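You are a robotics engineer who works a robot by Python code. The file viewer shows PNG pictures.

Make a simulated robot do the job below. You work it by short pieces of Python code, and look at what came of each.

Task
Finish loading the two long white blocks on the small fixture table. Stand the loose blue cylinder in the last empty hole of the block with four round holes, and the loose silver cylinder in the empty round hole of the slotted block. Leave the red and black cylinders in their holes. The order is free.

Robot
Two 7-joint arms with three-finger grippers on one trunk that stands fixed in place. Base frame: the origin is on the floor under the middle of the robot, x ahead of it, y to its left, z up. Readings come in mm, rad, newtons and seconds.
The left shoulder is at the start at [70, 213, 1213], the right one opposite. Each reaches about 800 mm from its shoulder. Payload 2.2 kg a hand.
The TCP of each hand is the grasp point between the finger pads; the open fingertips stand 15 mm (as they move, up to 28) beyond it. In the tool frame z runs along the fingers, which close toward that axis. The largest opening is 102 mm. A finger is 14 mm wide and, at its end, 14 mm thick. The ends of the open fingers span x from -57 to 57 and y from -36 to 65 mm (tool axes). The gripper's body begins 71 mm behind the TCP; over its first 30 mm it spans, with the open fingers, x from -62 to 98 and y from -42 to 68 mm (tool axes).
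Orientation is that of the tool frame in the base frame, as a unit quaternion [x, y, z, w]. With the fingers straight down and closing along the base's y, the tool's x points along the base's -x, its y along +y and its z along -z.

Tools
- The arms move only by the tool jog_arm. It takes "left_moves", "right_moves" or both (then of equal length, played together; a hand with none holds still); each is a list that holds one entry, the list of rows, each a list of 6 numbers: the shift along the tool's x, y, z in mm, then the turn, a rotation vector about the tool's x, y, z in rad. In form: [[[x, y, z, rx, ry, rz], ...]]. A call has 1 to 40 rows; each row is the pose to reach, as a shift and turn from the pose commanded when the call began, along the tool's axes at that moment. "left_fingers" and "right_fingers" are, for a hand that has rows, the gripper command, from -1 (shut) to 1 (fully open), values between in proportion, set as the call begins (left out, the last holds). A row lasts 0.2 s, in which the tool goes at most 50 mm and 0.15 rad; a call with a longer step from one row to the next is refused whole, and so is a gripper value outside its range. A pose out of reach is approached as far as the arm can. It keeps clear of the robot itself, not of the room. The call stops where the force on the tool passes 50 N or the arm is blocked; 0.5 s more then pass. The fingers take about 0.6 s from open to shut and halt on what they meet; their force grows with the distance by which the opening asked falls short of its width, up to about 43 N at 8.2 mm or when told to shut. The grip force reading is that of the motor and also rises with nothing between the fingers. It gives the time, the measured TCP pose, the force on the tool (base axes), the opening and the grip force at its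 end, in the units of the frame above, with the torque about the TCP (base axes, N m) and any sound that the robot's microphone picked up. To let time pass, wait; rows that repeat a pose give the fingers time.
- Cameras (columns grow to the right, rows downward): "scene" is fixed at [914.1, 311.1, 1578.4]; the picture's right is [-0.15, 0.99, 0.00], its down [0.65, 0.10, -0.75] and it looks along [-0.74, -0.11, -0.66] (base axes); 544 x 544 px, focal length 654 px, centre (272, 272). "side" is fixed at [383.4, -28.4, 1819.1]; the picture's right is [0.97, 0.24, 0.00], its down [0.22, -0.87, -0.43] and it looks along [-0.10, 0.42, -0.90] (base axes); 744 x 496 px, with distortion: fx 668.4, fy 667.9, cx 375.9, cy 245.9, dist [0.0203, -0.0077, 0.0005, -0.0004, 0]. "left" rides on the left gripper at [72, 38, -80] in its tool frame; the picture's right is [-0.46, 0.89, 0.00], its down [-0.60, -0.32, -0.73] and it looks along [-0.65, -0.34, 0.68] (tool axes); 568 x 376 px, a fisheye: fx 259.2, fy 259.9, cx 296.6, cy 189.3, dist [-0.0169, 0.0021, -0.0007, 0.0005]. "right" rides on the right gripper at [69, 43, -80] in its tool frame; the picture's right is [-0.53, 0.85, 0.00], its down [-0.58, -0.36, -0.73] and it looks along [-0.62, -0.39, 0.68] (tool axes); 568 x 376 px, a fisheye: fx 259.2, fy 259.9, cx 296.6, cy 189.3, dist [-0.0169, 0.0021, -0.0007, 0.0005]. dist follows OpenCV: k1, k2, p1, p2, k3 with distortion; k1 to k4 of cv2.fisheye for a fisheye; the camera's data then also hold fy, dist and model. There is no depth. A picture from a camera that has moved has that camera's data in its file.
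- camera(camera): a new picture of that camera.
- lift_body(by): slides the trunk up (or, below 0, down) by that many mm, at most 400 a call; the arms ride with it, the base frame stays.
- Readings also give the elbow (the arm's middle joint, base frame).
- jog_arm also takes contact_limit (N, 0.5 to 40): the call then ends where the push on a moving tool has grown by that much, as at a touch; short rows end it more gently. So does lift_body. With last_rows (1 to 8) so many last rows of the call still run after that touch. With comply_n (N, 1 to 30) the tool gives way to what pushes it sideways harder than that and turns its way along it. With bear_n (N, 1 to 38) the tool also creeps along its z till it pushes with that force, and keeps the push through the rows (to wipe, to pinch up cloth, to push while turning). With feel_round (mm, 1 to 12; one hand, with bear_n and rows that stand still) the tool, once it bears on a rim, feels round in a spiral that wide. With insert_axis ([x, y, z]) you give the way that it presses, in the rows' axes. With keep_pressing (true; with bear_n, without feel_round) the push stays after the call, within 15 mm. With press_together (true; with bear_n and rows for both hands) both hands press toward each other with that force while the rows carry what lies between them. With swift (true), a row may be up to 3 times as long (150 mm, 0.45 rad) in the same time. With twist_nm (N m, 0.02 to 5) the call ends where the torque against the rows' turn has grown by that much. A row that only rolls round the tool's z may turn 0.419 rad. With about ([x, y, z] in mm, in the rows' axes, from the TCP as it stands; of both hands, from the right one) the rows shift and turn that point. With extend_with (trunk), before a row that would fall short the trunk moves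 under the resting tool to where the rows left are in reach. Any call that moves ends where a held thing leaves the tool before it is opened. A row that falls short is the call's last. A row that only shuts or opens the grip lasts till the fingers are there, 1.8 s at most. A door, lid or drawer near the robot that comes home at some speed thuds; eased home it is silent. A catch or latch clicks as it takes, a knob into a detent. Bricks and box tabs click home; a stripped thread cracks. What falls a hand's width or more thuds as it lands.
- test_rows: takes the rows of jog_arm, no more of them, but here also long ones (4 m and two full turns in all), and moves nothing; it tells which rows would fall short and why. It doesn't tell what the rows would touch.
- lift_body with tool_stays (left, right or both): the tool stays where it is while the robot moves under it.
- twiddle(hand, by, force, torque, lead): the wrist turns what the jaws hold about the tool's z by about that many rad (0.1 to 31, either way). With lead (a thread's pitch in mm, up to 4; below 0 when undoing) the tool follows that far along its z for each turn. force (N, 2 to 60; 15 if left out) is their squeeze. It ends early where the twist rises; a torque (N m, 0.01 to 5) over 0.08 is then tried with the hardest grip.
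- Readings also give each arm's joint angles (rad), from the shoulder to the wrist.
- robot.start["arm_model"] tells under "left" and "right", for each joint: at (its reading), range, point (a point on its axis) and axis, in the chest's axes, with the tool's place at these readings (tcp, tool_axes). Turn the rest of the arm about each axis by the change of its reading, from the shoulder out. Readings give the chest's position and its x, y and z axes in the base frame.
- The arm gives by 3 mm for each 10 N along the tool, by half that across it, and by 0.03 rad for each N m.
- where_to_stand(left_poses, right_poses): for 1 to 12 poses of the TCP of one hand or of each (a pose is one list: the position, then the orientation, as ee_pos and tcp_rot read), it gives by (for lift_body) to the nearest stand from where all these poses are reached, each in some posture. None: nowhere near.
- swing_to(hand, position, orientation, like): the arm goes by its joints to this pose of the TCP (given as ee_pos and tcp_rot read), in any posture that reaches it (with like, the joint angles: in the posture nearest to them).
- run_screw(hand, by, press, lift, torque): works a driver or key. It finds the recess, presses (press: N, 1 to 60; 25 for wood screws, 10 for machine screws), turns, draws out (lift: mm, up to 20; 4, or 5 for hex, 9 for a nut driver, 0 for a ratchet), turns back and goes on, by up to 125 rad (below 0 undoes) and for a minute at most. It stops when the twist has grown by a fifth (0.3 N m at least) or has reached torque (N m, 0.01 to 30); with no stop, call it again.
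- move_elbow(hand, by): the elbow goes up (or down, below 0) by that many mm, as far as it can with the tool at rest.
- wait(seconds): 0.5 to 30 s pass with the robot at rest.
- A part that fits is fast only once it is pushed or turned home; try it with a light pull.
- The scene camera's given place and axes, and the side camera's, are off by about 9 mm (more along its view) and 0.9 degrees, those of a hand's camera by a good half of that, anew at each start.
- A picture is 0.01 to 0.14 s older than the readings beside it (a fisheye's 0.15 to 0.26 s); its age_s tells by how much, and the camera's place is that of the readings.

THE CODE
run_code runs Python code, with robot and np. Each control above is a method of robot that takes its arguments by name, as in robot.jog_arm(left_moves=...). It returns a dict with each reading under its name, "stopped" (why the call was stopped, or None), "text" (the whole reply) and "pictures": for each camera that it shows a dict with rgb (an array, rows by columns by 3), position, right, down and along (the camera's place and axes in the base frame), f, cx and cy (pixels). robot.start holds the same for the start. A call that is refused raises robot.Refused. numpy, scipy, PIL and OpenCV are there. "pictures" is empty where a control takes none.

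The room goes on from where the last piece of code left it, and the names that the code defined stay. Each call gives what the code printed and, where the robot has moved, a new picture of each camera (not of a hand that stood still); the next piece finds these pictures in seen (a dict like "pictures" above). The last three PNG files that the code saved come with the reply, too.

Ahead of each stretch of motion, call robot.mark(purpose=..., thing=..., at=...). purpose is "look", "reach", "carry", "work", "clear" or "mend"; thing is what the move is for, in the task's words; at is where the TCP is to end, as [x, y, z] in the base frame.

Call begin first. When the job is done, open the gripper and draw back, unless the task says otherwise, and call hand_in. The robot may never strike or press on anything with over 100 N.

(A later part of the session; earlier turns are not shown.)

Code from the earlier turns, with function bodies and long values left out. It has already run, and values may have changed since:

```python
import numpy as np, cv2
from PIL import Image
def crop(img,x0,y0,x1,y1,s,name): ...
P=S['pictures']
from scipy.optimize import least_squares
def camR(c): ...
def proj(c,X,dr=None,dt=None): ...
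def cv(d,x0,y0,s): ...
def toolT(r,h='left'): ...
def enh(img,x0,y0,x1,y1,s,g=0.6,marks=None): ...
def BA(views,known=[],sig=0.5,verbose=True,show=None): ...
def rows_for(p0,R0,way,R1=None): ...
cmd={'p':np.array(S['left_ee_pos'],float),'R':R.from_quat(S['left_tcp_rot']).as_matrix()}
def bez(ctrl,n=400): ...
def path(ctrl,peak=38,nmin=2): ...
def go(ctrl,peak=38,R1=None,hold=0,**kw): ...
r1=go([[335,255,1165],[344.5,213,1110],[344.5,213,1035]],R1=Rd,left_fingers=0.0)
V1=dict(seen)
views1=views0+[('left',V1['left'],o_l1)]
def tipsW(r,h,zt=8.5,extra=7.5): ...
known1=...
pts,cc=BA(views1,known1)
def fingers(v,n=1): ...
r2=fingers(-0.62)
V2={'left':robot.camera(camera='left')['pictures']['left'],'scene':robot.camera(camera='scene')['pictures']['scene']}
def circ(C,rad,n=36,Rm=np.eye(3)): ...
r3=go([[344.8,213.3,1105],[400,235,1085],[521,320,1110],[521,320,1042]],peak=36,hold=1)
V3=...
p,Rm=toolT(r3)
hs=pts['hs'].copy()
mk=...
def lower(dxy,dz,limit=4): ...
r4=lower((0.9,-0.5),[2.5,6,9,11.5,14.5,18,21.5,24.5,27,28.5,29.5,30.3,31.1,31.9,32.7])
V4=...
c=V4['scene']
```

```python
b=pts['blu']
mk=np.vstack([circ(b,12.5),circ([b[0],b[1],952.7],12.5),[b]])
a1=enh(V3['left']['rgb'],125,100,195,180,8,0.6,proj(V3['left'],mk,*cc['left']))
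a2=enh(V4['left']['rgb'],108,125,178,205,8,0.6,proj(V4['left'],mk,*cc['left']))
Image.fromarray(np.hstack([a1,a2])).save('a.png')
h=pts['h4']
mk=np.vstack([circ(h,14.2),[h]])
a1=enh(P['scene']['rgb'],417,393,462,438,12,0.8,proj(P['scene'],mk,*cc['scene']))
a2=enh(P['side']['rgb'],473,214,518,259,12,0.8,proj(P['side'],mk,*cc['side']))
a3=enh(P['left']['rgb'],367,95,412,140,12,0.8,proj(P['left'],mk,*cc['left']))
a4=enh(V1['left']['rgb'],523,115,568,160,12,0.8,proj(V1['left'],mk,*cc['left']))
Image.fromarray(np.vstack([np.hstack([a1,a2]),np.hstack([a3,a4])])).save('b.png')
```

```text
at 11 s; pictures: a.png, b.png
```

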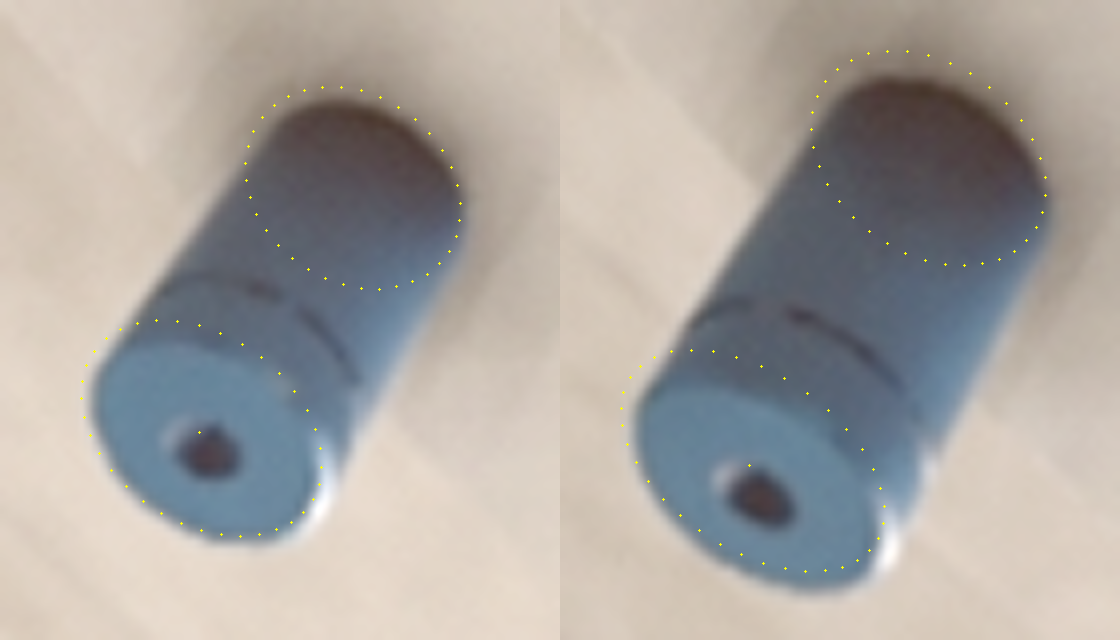

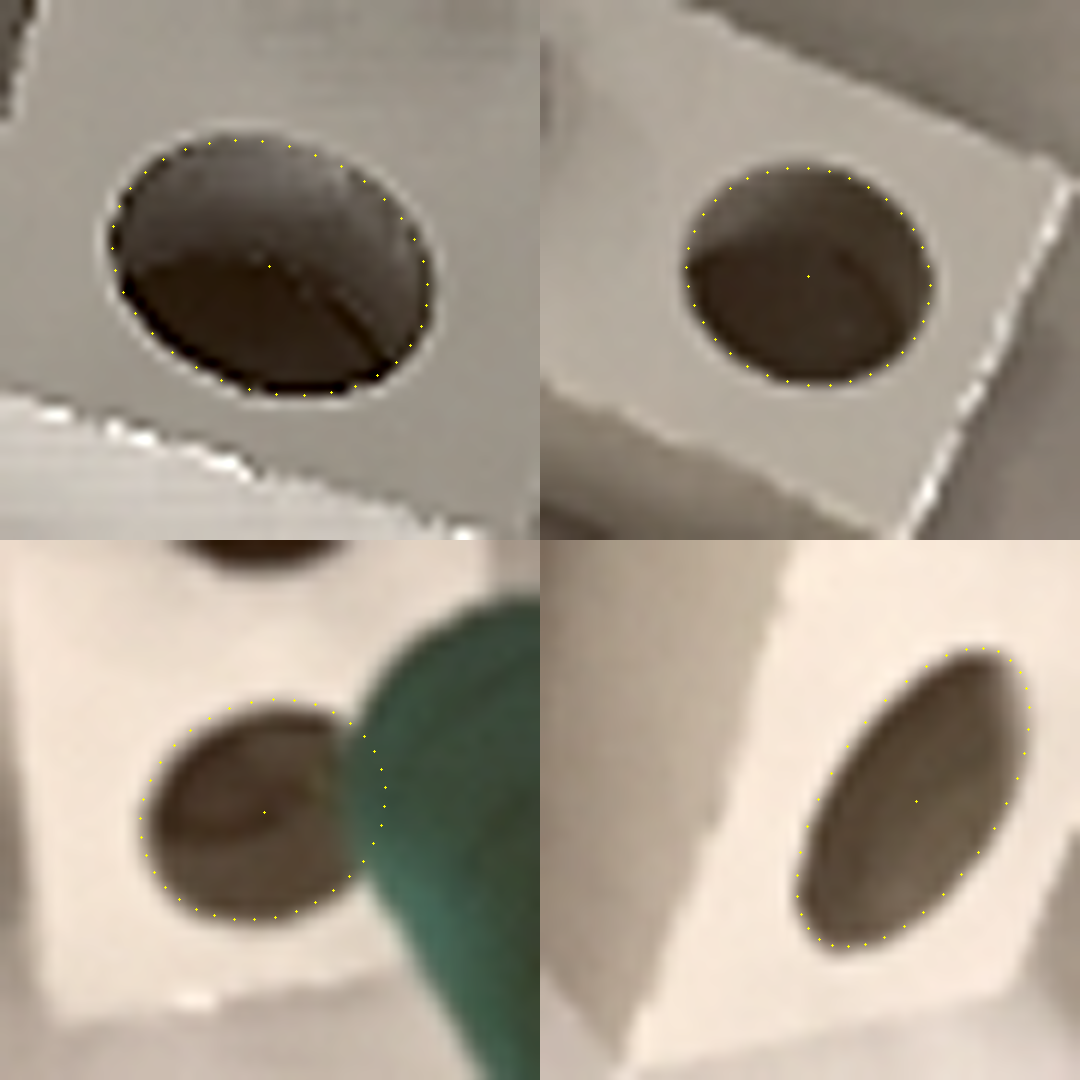

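```python
o3=cv(dict(blu=(203,446)),125,100,8); o4=cv(dict(blu=(193,491)),108,125,8)
for V,r in((V1,r1),(V2,r2),(V3,r3),(V4,r4)):
    p,Rm=toolT(r); c=V['left']; print((Rm.T@(c['position']-p)).round(2),(Rm.T@c['along']).round(4),(Rm.T@c['right']).round(4))
views2=views1+[('left',V3['left'],o3),('left',V4['left'],o4)]
pts2,cc2=BA(views2,known1,show=['blu','h4','hs','sil','b4'])
def hit(c,uv,z,cal):
    f=lambda x:proj(c,[x[0],x[1],z],*cal)[0]-uv
    return least_squares(f,[450,300]).x
print(hit(V3['left'],o3['blu'],992,cc['left']),hit(V4['left'],o4['blu'],992,cc['left']))
```

```text
[ 71.87  35.68 -80.72] [-0.6459 -0.3408  0.6832] [-4.668e-01  8.844e-01 -1.000e-04]
[ 69.97  36.28 -79.71] [-0.6459 -0.3387  0.6842] [-0.4656  0.885  -0.0014]
[ 70.76  36.64 -81.54] [-0.6466 -0.3403  0.6828] [-4.660e-01  8.848e-01 -3.000e-04]
[ 71.27  35.84 -81.74] [-0.6459 -0.3406  0.6833] [-0.4651  0.8853  0.0017]
left [-0.14  0.12 -0.23] [5.5 1.4 4.7]
right [ 0.16 -0.27 -0.33] [ 6.1  3.2 -1.6]
scene [-0.03 -0.13 -0.24] [-6.8 -1.4  7.1]
side [-0.04 -0.5   0.65] [-3.1 -2.9 -0.8]
b4 [399.2 433.4 995. ] [0.6 0.5 0.9] [0.3, 0.7, 0.3]
blu [497.3 219.8 992.5] [0.4 0.5 0.5] [0.1, 0.2, 0.3, 0.4, 0.4, 0.8]
h4 [449.7 422.8 982.4] [0.6 0.6 0.7] [0.2, 0.5, 0.5]
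hs [522.1 320.3 981.9] [0.7 0.6 1.1] [0.2, 0.2]
sil [345.4 214.3 987.6] [0.4 0.4 0.6] [0.3, 0.2, 0.4, 0.3]
left [0.1 1.6]; left [-0.7  1. ]; left [ 0.2 -3.7]; scene [-1.5  0.7]; scene [ 0.3 -0.4]; scene [-1.7 -0.4]; scene [-0.1 -0.7]; scene [-0.2  0.4]; side [-0.  -0.2]; side [-1.  -0.7]; right [-0.9  1.3]; right [ 0.3 -2. ]; right [ 0.4 -0.4]; left [1.1 0.3]; left [1.  0.2]; left [ 1.2 -0.6]; scene [-0.5 -0.3]; scene [ 0.4 -0.7]; scene [0.3 0.3]; 
[497.68336917 219.41511417] [498.34795766 218.07057229]
at 11 s; pictures: none, as the robot has not moved
```

```python
robot.mark(purpose='clear',thing='silver cylinder',at=[522,320,1011])
r=fingers(0.0)
assert r['left_finger_gap']>35, r['left_finger_gap']
robot.mark(purpose='reach',thing='blue cylinder',at=[497.3,219.3,1005])
x,y=cmd['p'][:2]
r5=go([[x,y,1075],[x,y,1085],[497.3,219.3,1085],[497.3,219.3,1075],[497.3,219.3,1005.3]],peak=30)
```

```text
time_s: 11.2
left_ee_pos: [521.7, 320.6, 1009.2]
left_tcp_rot: [0.0, 1.0, 0.0, 0.001]
left_ft_force: [-0.9, 1.0, -0.1]
left_mean force: [0.23, 0.13, 0.73]
left_moment: [0.0, -0.01, -0.01]
left_finger_gap: 48.3
left_grip_force: 0.1
left_joint angles: [-0.967, 2.4, 0.616, 1.499, 2.087, -1.136, 0.429]
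left_elbow: [275.4, 407.3, 1322.7]
right_ee_pos: [412.9, 7.5, 1177.5]
right_tcp_rot: [0.0, 1.0, 0.001, 0.0]
right_ft_force: [0.3, 0.7, 0.4]
right_mean force: [-0.2, -0.06, -0.11]
right_moment: [-0.03, -0.01, 0.02]
right_finger_gap: 99.6
right_grip_force: 0.0
right_joint angles: [1.868, 0.223, -1.342, 1.602, -1.26, 1.847, -1.686]
right_elbow: [353.9, -250.0, 1304.9]
left joints allow a turn about the tool's z of: [3.491, -2.618]
trunk travel left (down, up): [-750.0, 190.0]
chest position: [-0.9, -0.5, 1213.6]
chest axes: [[1.0, 0.0, -0.0001], [0.0, 1.0, 0.0], [0.0001, 0.0, 1.0]]
time_s: 14.0
left_ee_pos: [496.5, 220.0, 1006.4]
left_tcp_rot: [-0.001, 1.0, 0.0, 0.001]
left_ft_force: [0.1, -0.3, -0.1]
left_moment: [0.01, 0.01, 0.03]
left_finger_gap: 48.3
left_grip_force: 0.1
left_joint angles: [-0.977, 2.52, 0.717, 1.7, 2.037, -1.086, 0.754]
left_elbow: [295.3, 373.3, 1337.1]
right_ee_pos: [412.7, 7.6, 1177.7]
right_tcp_rot: [0.0, 1.0, 0.001, 0.0]
right_ft_force: [-0.4, -0.8, 0.1]
right_moment: [-0.03, 0.0, 0.0]
right_finger_gap: 99.6
right_grip_force: 0.1
right_joint angles: [1.871, 0.223, -1.34, 1.599, -1.258, 1.848, -1.688]
right_elbow: [359.1, -253.7, 1304.0]
left joints allow a turn about the tool's z of: [3.84, -2.269]
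trunk travel left (down, up): [-750.0, 190.0]
chest position: [-0.9, 0.2, 1212.3]
chest axes: [[1.0, 0.0, 0.0], [0.0, 1.0, -0.0001], [0.0, 0.0001, 1.0]]
at 14 s; pictures: scene, left, side
```

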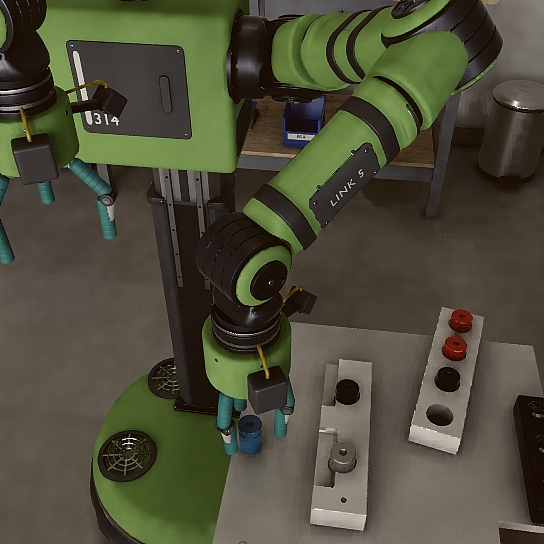

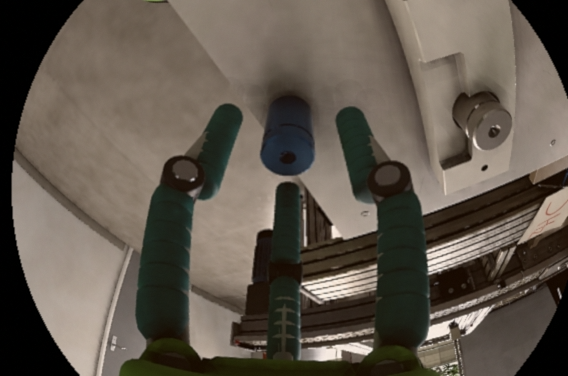

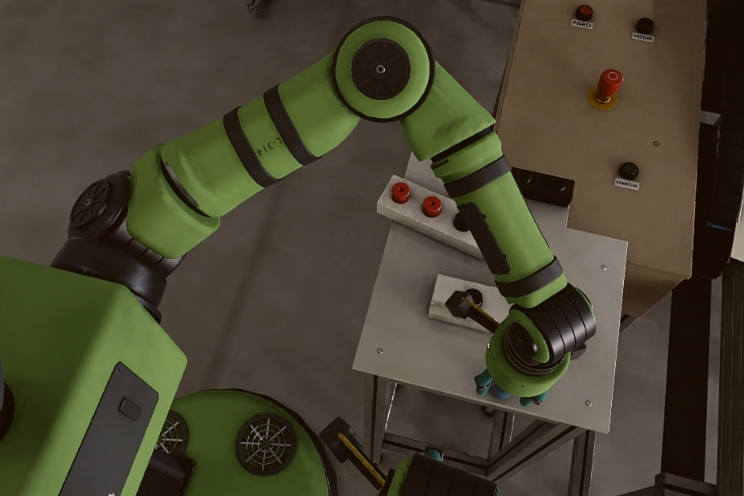

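```python
r6=fingers(-0.62)
assert 19<r6['left_finger_gap']<28 and r6['left_grip_force']>10
zg=r6['left_ee_pos'][2]
robot.mark(purpose='carry',thing='blue cylinder to the last empty hole of the block with four round holes',at=[449.3,422.3,1015])
x,y=cmd['p'][:2]
r7=go([[x,y,1110],[x-5,y+25,1095],[449.3,422.2,1115],[449.3,422.2,1046]],peak=36,hold=1)
V7={k:robot.camera(camera=k)['pictures'][k] for k in('left','scene','side')}
p,Rm=toolT(r7); L=zg-952.7
h=pts['h4'].copy()
mk=np.vstack([circ(p+Rm@[0,0,L-39.5],12.5,Rm=Rm),circ(p+Rm@[0,0,L],12.5,Rm=Rm),[p+Rm@[0,0,L-39.5]],circ(h,14.3),[pts[k] for k in ('A3','A4','b4')]])
c=V7['left']; Image.fromarray(enh(c['rgb'],220,50,360,200,8,0.7,proj(c,mk,*cc['left']))).save('a.png')
c=V7['scene']; Image.fromarray(enh(c['rgb'],400,355,490,455,12,0.7,proj(c,mk,*cc['scene']))).save('b.png')
c=V7['side']; Image.fromarray(enh(c['rgb'],460,195,540,275,12,0.7,proj(c,mk,*cc['side']))).save('c.png')
```

```text
time_s: 14.7
left_ee_pos: [496.5, 220.0, 1006.8]
left_tcp_rot: [-0.001, 1.0, 0.0, 0.001]
left_ft_force: [0.0, -0.1, 1.2]
left_mean force: [-0.07, -0.18, 0.56]
left_moment: [0.02, -0.01, -0.03]
left_finger_gap: 22.3
left_grip_force: 25.4
left_joint angles: [-0.976, 2.519, 0.717, 1.7, 2.037, -1.086, 0.754]
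left_elbow: [295.3, 373.3, 1337.1]
right_ee_pos: [412.6, 7.4, 1177.6]
right_tcp_rot: [0.0, 1.0, 0.001, 0.0]
right_ft_force: [-0.7, 0.5, 0.0]
right_mean force: [0.09, -0.06, -0.09]
right_moment: [-0.01, 0.01, -0.02]
right_finger_gap: 99.6
right_grip_force: 0.1
right_joint angles: [1.871, 0.223, -1.34, 1.599, -1.258, 1.848, -1.688]
right_elbow: [359.1, -253.7, 1304.0]
left joints allow a turn about the tool's z of: [3.84, -2.269]
trunk travel left (down, up): [-750.0, 190.0]
chest position: [-1.0, -0.0, 1212.3]
chest axes: [[1.0, 0.0, 0.0001], [0.0, 1.0, 0.0001], [-0.0001, -0.0001, 1.0]]
time_s: 17.8
left_ee_pos: [449.6, 422.1, 1047.8]
left_tcp_rot: [0.0, 1.0, 0.0, 0.001]
left_ft_force: [0.2, 0.2, 0.2]
left_moment: [0.01, -0.01, 0.03]
left_finger_gap: 22.3
left_grip_force: 25.0
left_joint angles: [-0.672, 2.019, 0.529, 1.653, 1.908, -1.36, 0.304]
left_elbow: [176.2, 480.7, 1310.1]
right_ee_pos: [412.8, 7.4, 1177.6]
right_tcp_rot: [0.0, 1.0, 0.001, 0.0]
right_ft_force: [-0.4, 0.0, -0.4]
right_moment: [0.0, 0.01, 0.0]
right_finger_gap: 99.6
right_grip_force: 0.0
right_joint angles: [1.871, 0.223, -1.34, 1.599, -1.258, 1.848, -1.688]
right_elbow: [359.1, -253.7, 1304.0]
left joints allow a turn about the tool's z of: [3.316, -2.967]
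trunk travel left (down, up): [-750.0, 190.0]
chest position: [-0.8, 0.1, 1212.3]
chest axes: [[1.0, 0.0, -0.0001], [0.0, 1.0, 0.0], [0.0001, 0.0, 1.0]]
at 18 s; pictures: scene, left, side, a.png, b.png, c.png
```

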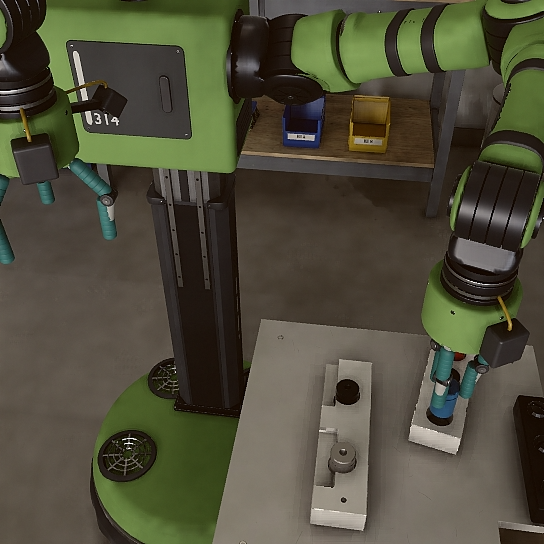

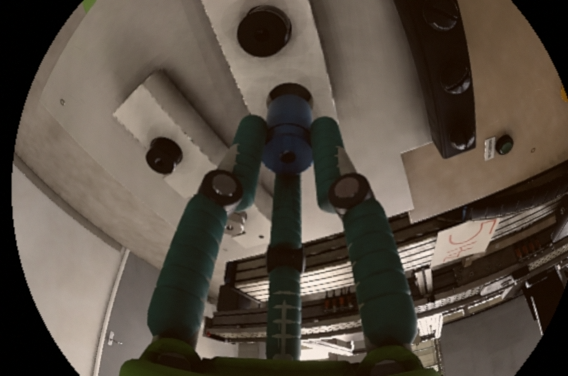

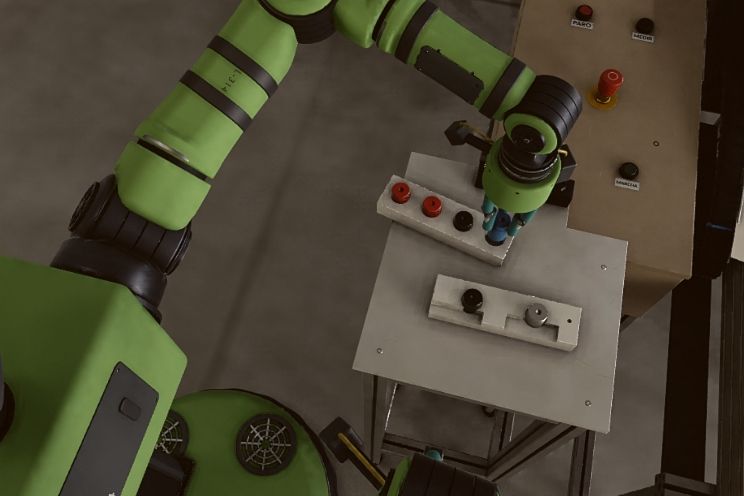

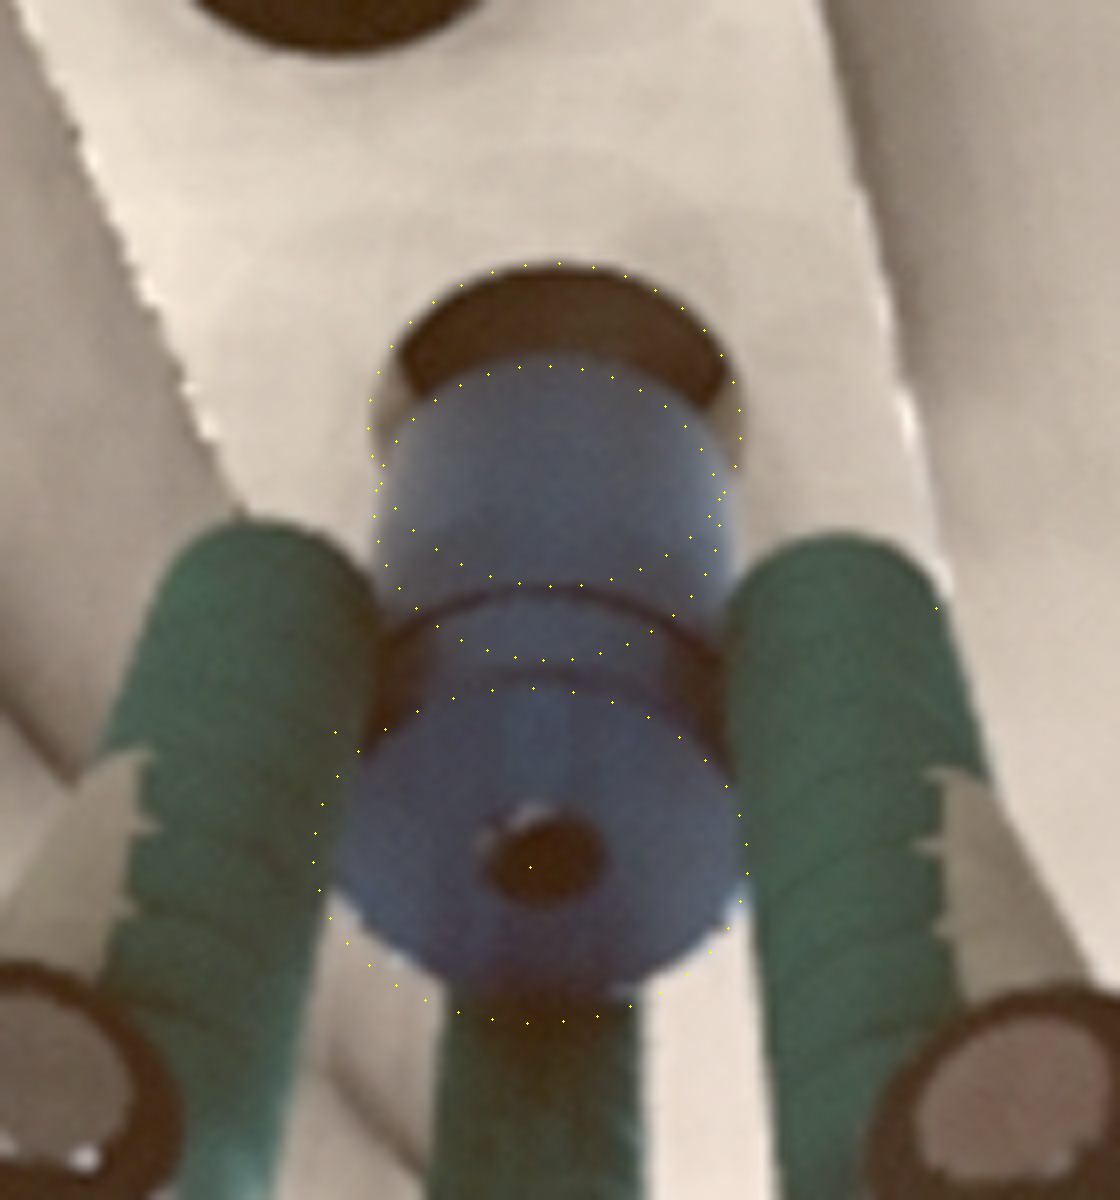

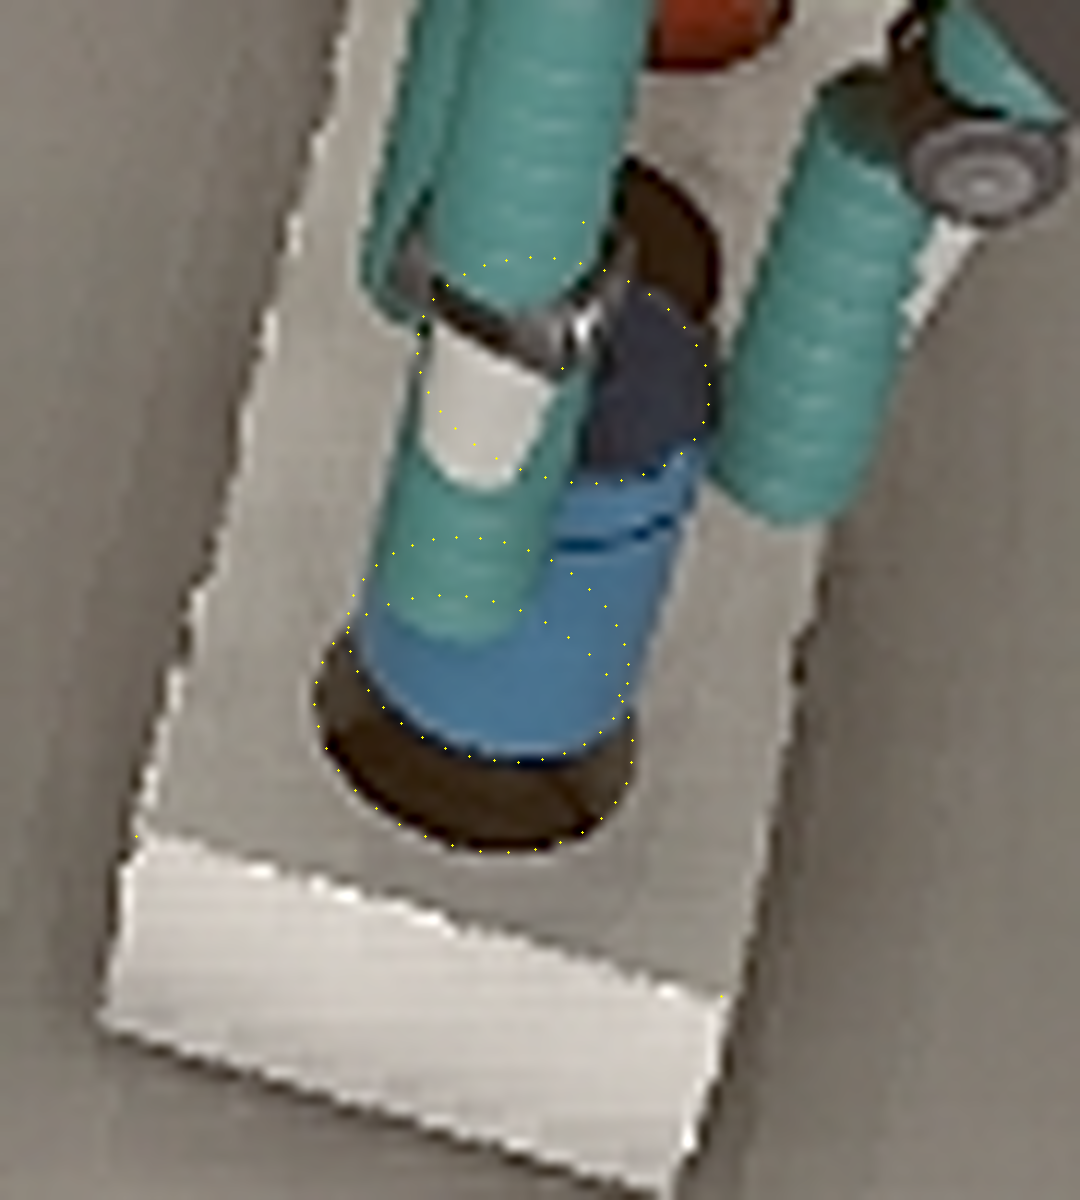

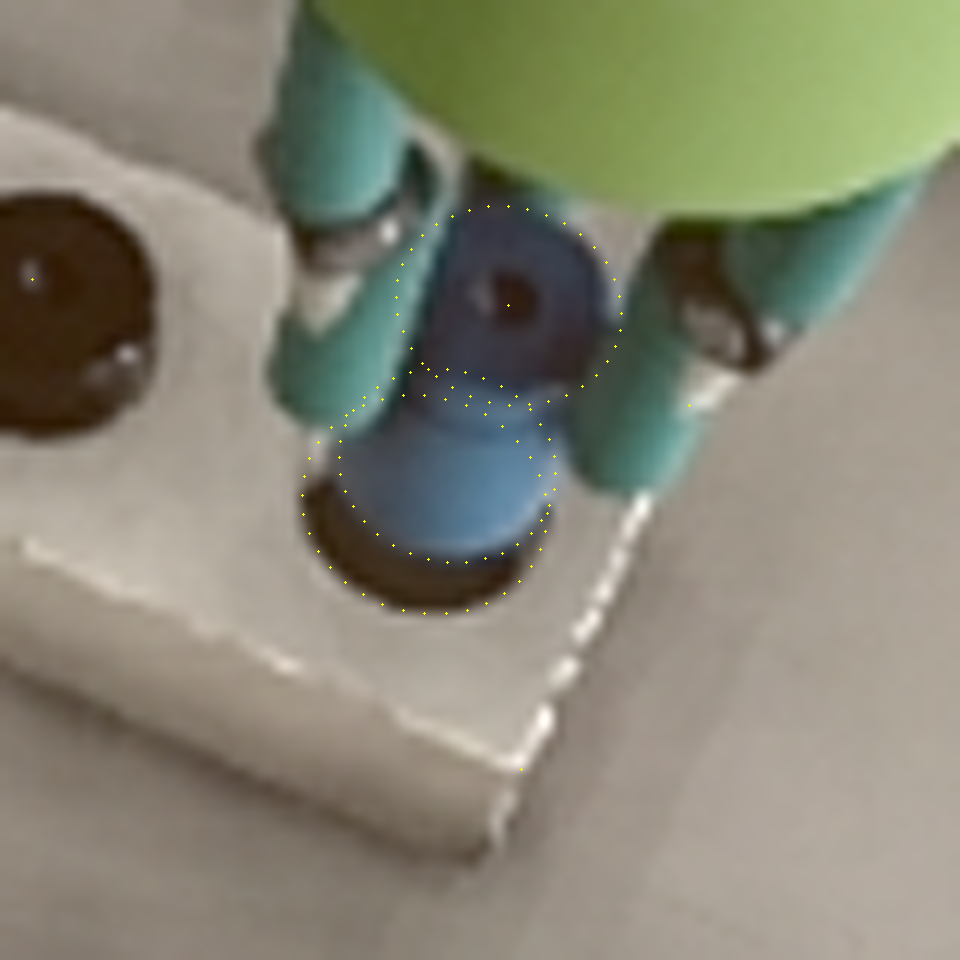

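```python
r8=lower((0,0),[2.5,6,9,11.5,14.5,18,21.5,24.5,26.5,28,29,29.8,30.6,31.4,32.2],limit=3.5)
V8={k:robot.camera(camera=k)['pictures'][k] for k in('left','scene','side')}
c=V8['left']; Image.fromarray(enh(c['rgb'],220,70,360,200,8,0.7)).save('a.png')
c=V8['scene']; Image.fromarray(enh(c['rgb'],400,355,490,455,10,0.7)).save('b.png')
```

```text
stopped in row 15 (left hand): the force on the tool changed by as much as was asked; the commanded pose now lies on the row's line, as far along as the tool got
time_s: 21.5
left_ee_pos: [449.0, 422.4, 1015.7]
left_tcp_rot: [-0.001, 1.0, 0.0, 0.001]
left_ft_force: [0.8, 1.0, -0.7]
left_moment: [-0.03, 0.01, -0.01]
left_finger_gap: 22.3
left_grip_force: 25.0
left_joint angles: [-0.759, 2.0, 0.548, 1.665, 1.864, -1.293, 0.321]
left_elbow: [184.3, 481.7, 1296.6]
right_ee_pos: [412.8, 7.4, 1177.5]
right_tcp_rot: [0.0, 1.0, 0.001, 0.0]
right_ft_force: [0.2, -0.1, 1.1]
right_moment: [0.01, -0.03, 0.02]
right_finger_gap: 99.6
right_grip_force: 0.0
right_joint angles: [1.868, 0.225, -1.342, 1.602, -1.26, 1.845, -1.686]
right_elbow: [356.4, -253.1, 1307.3]
left joints allow a turn about the tool's z of: [3.316, -3.142]
trunk travel left (down, up): [-751.0, 189.0]
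chest position: [0.7, -0.7, 1214.0]
chest axes: [[1.0, 0.0, -0.0001], [0.0, 1.0, 0.0], [0.0001, 0.0, 1.0]]
stopped in row 15 (left hand): the force on the tool changed by as much as was asked; the commanded pose now lies on the row's line, as far along as the tool got
at 22 s; pictures: scene, left, side, a.png, b.png
```

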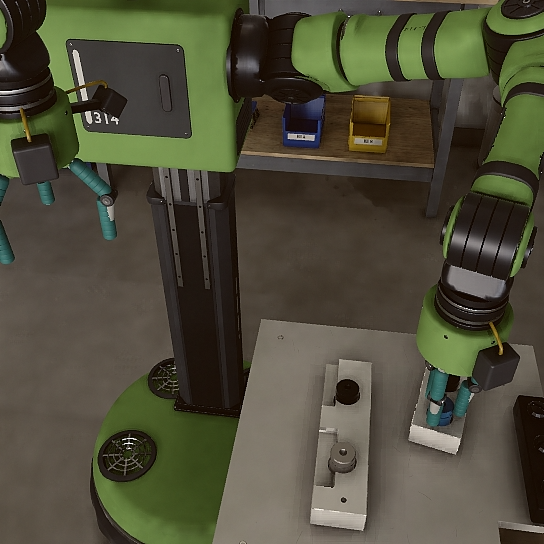

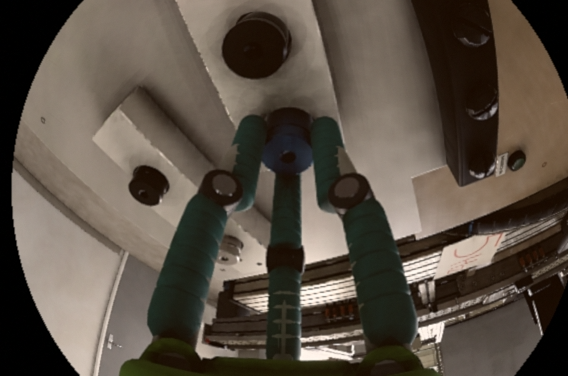

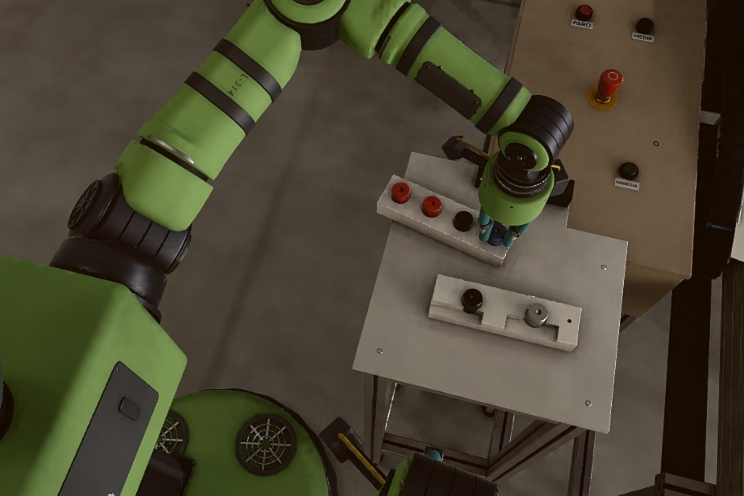

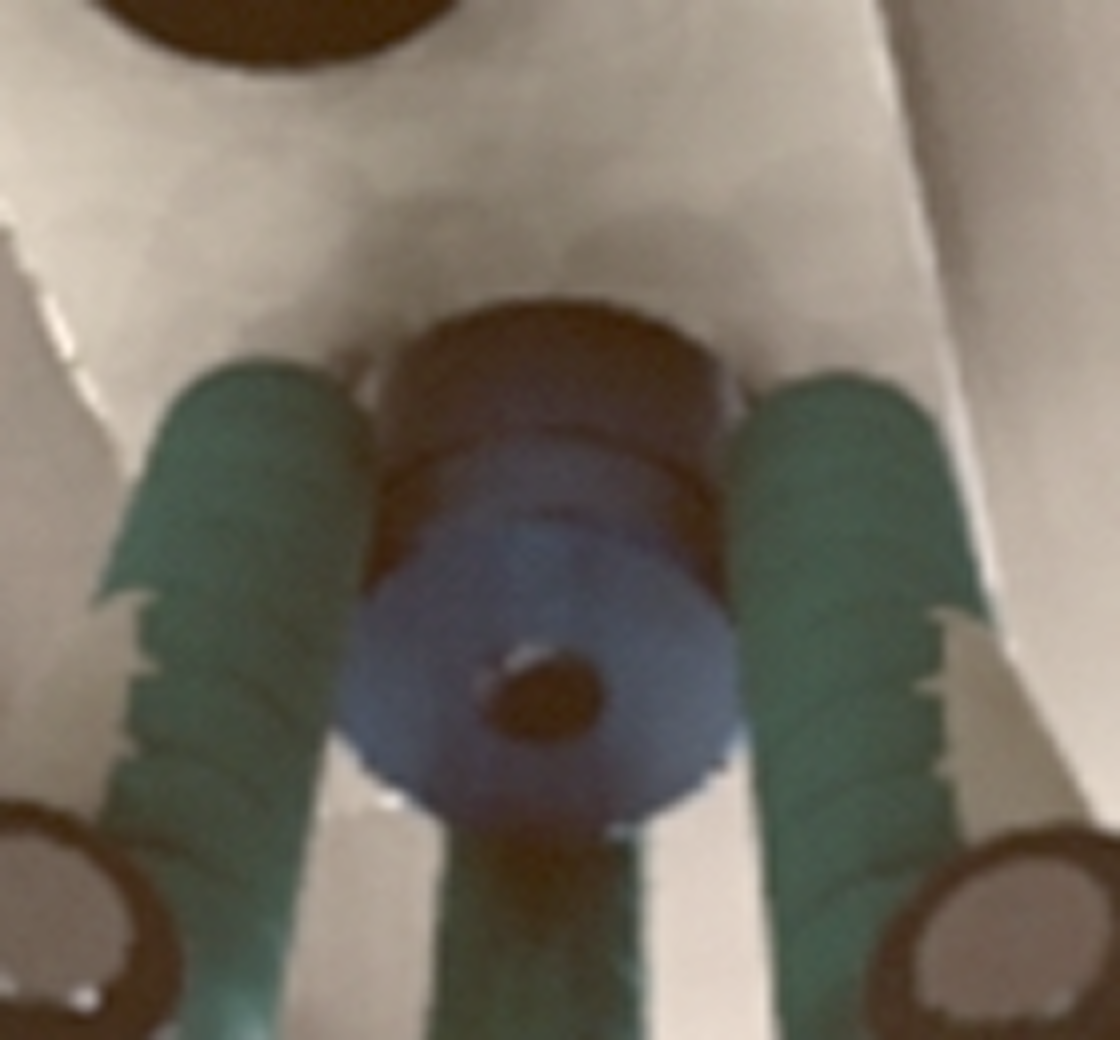

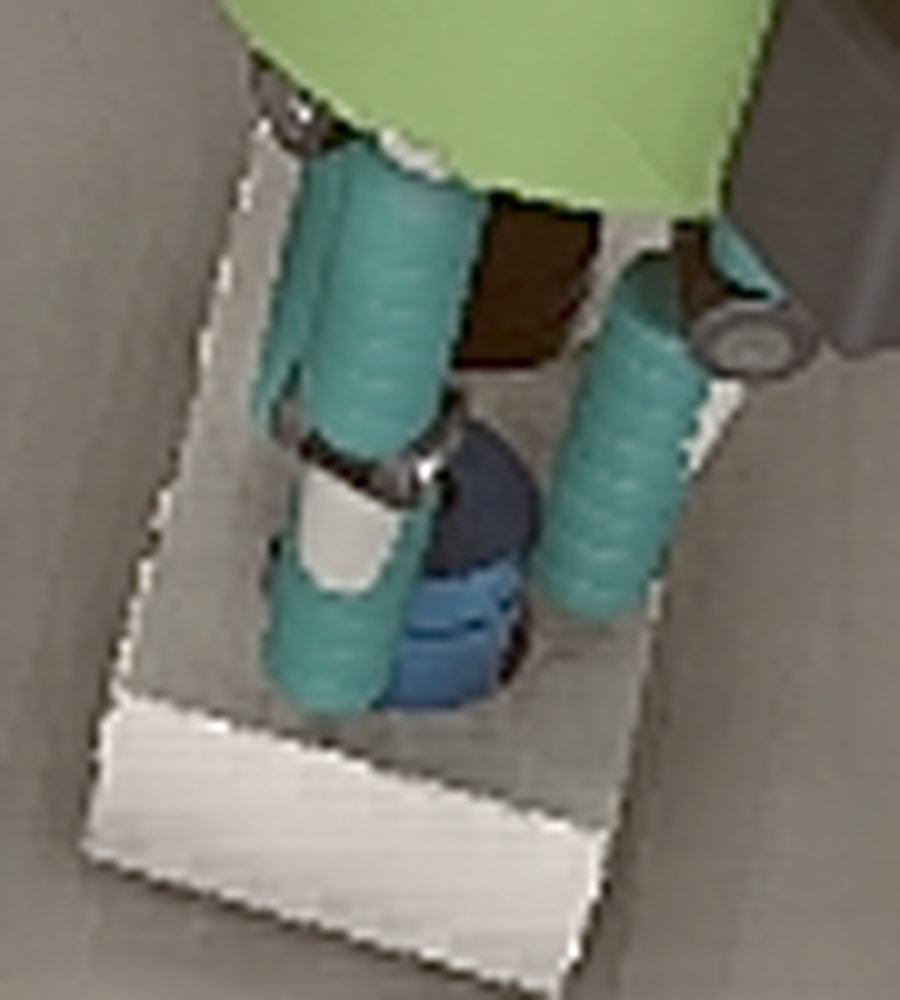

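```python
robot.mark(purpose='clear',thing='blue cylinder',at=[400,400,1170])
r=fingers(0.0)
assert r['left_finger_gap']>35
x,y=cmd['p'][:2]
r9=go([[x,y,1100],[x,y,1140],[400,400,1170]],peak=38)
V9={k:robot.camera(camera=k)['pictures'][k] for k in('left','scene','side')}
mk=np.vstack([[[449.2,422.8,1001.5],[521.8,320.5,997]],[pts[k] for k in ('r1','r2','b4','bs','A1','A2','A3','A4','B1','B2','B3','B4','sm')]])
c=V9['scene']; Image.fromarray(enh(c['rgb'],290,295,500,535,5,0.8,proj(c,mk,*cc['scene']))).save('a.png')
c=V9['side']; Image.fromarray(enh(c['rgb'],370,165,600,365,5,0.8,proj(c,mk,*cc['side']))).save('b.png')
c=V9['left']; Image.fromarray(enh(c['rgb'],130,0,400,200,5,0.7,proj(c,mk,*cc['left']))).save('c.png')
```

```text
time_s: 22.3
left_ee_pos: [449.4, 422.6, 1015.5]
left_tcp_rot: [-0.001, 1.0, 0.0, 0.001]
left_ft_force: [0.6, 1.4, 0.6]
left_mean force: [0.05, -0.07, 0.54]
left_moment: [0.02, 0.0, 0.03]
left_finger_gap: 48.5
left_grip_force: 0.0
left_joint angles: [-0.763, 2.002, 0.548, 1.663, 1.864, -1.292, 0.319]
left_elbow: [184.3, 481.7, 1296.6]
right_ee_pos: [412.7, 7.4, 1177.7]
right_tcp_rot: [0.0, 1.0, 0.001, 0.0]
right_ft_force: [0.0, 0.2, 0.0]
right_mean force: [0.27, 0.14, 0.09]
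right_moment: [0.04, 0.0, -0.01]
right_finger_gap: 99.6
right_grip_force: 0.2
right_joint angles: [1.868, 0.225, -1.342, 1.602, -1.26, 1.845, -1.686]
right_elbow: [356.4, -253.1, 1307.3]
left joints allow a turn about the tool's z of: [3.316, -3.142]
trunk travel left (down, up): [-751.0, 189.0]
chest position: [0.5, -0.7, 1214.1]
chest axes: [[1.0, 0.0, 0.0], [0.0, 1.0, 0.0], [0.0, 0.0, 1.0]]
time_s: 24.3
left_ee_pos: [398.9, 402.0, 1169.3]
left_tcp_rot: [-0.001, 1.0, 0.0, 0.001]
left_ft_force: [0.0, 0.3, -0.4]
left_moment: [0.0, 0.02, -0.01]
left_finger_gap: 48.5
left_grip_force: 0.1
left_joint angles: [-0.34, 1.983, 0.597, 1.752, 1.997, -1.709, 0.401]
left_elbow: [138.3, 482.6, 1330.8]
right_ee_pos: [412.8, 7.5, 1177.6]
right_tcp_rot: [0.0, 1.0, 0.001, 0.0]
right_ft_force: [-0.6, -0.3, 0.1]
right_moment: [0.02, 0.01, 0.02]
right_finger_gap: 99.6
right_grip_force: 0.1
right_joint angles: [1.868, 0.223, -1.342, 1.602, -1.26, 1.845, -1.686]
right_elbow: [356.4, -253.1, 1307.3]
left joints allow a turn about the tool's z of: [3.491, -2.967]
trunk travel left (down, up): [-751.0, 189.0]
chest position: [0.7, -0.7, 1214.1]
chest axes: [[1.0, 0.0, -0.0001], [0.0, 1.0, 0.0], [0.0001, 0.0, 1.0]]
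at 24 s; pictures: scene, left, side, a.png, b.png, c.png
```

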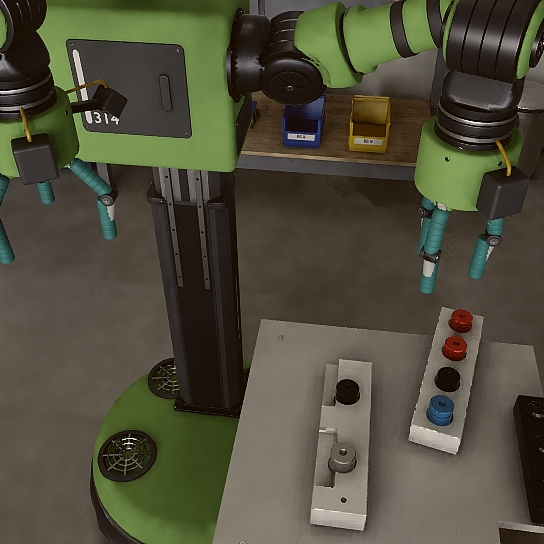

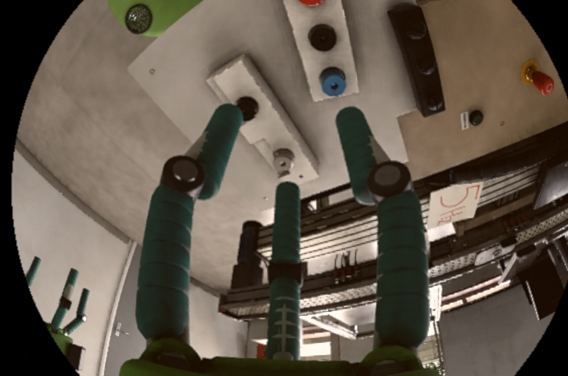

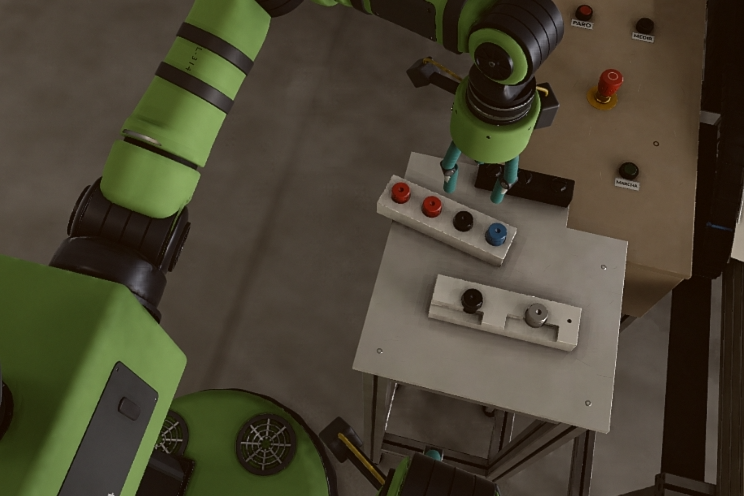

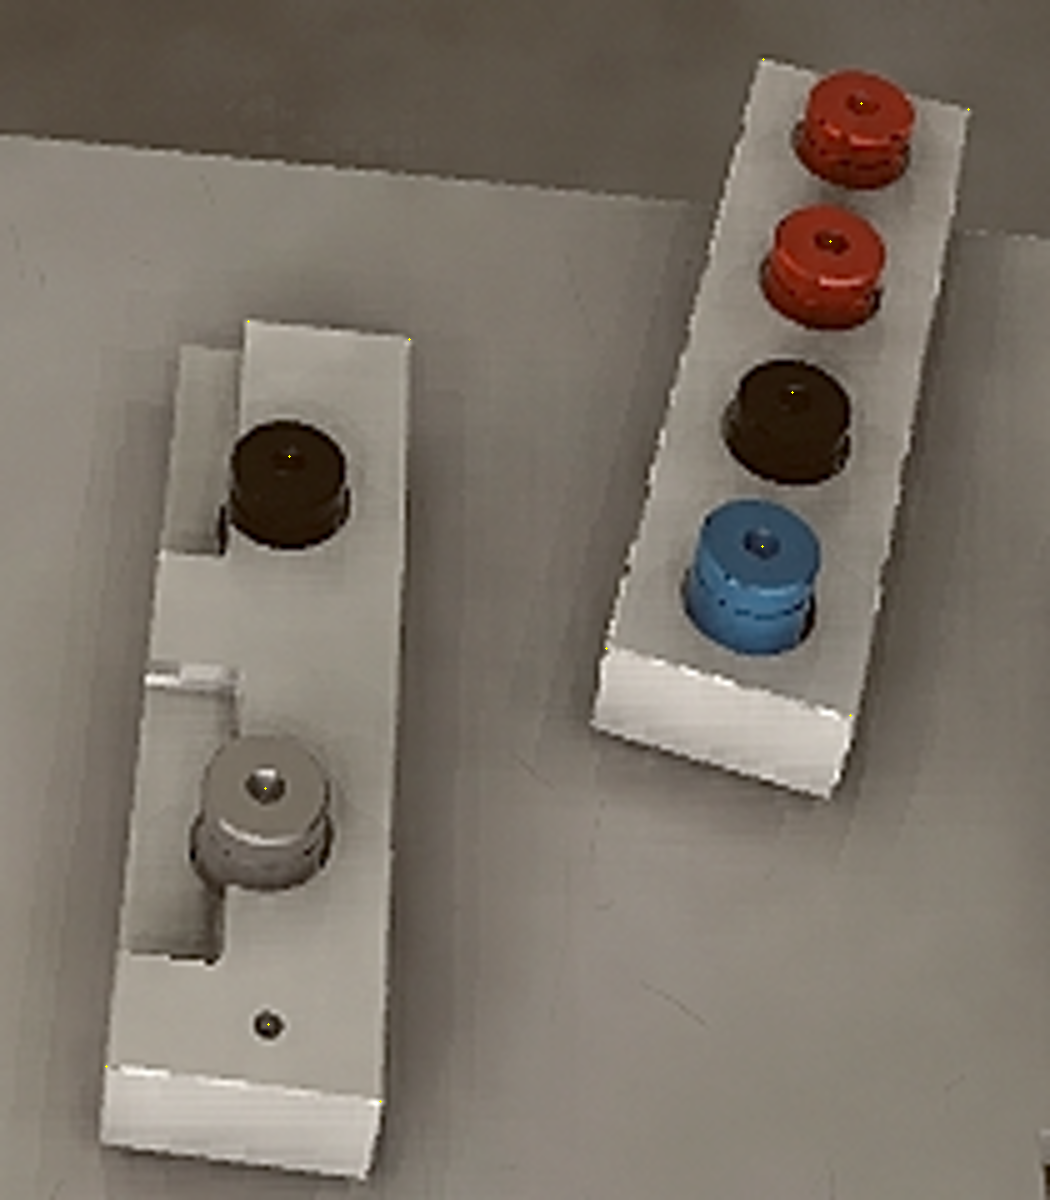

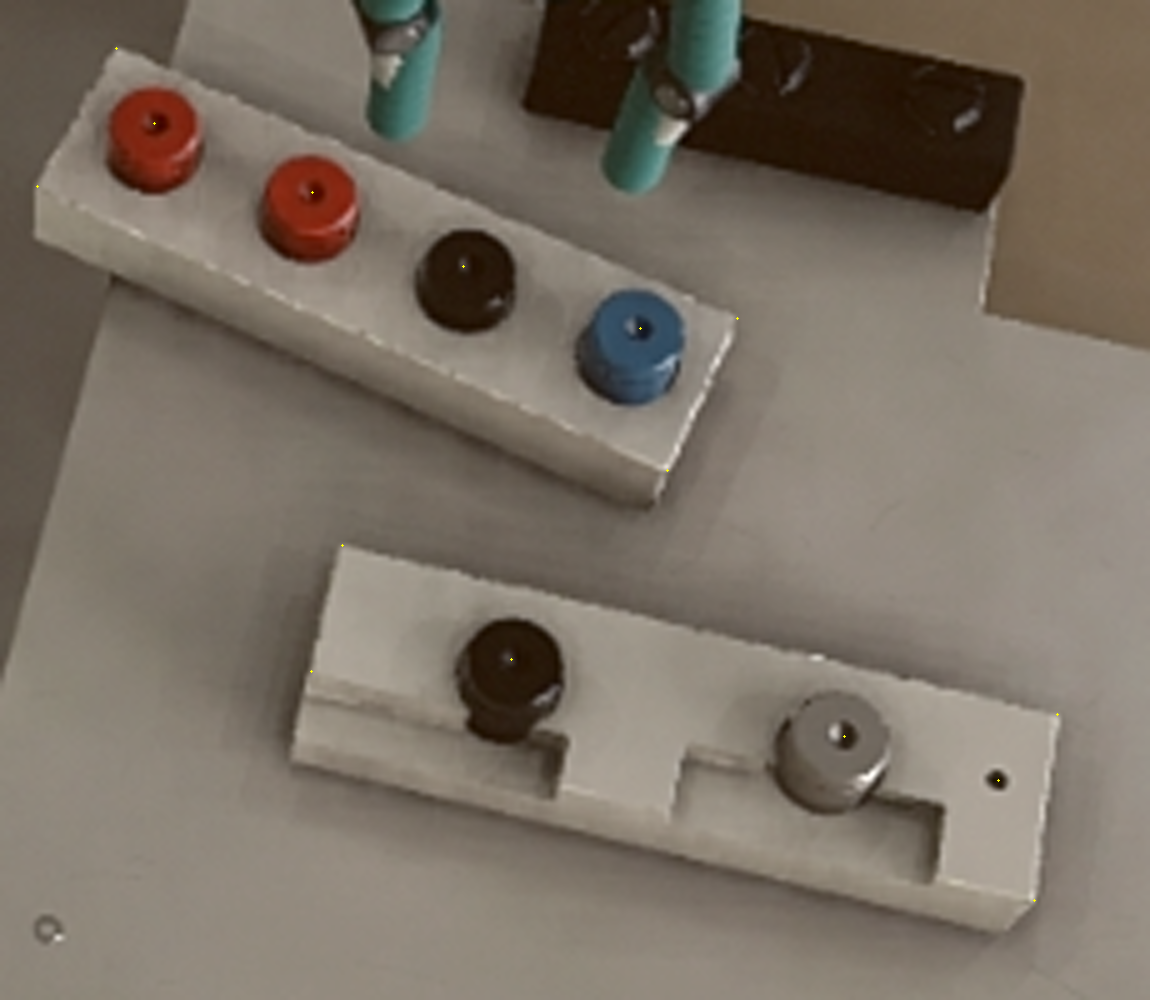

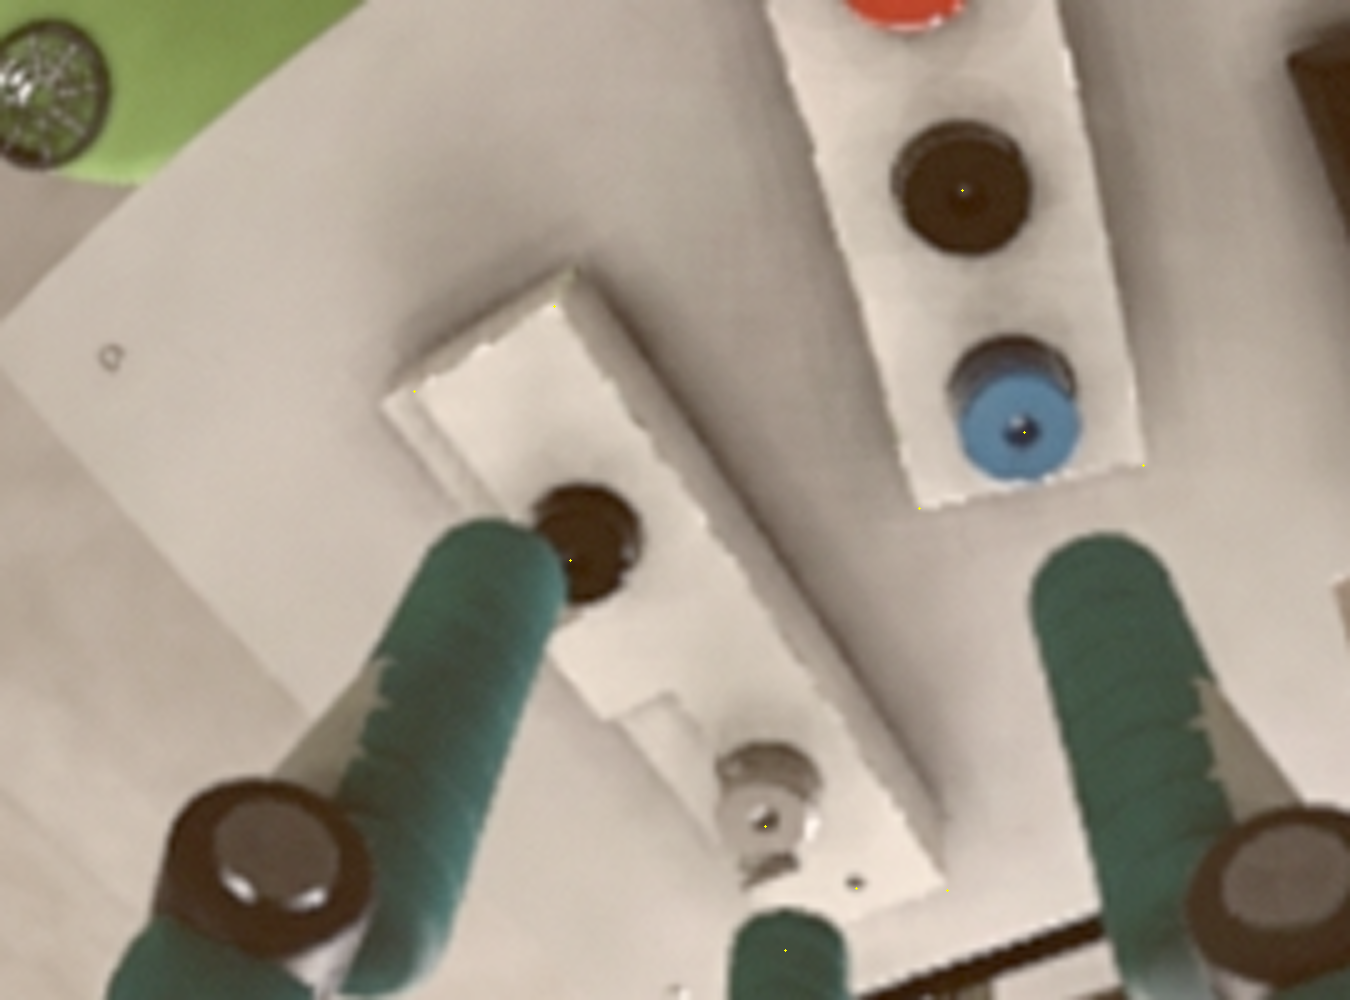

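Request:
hand_in()

```text
Handed in.
```

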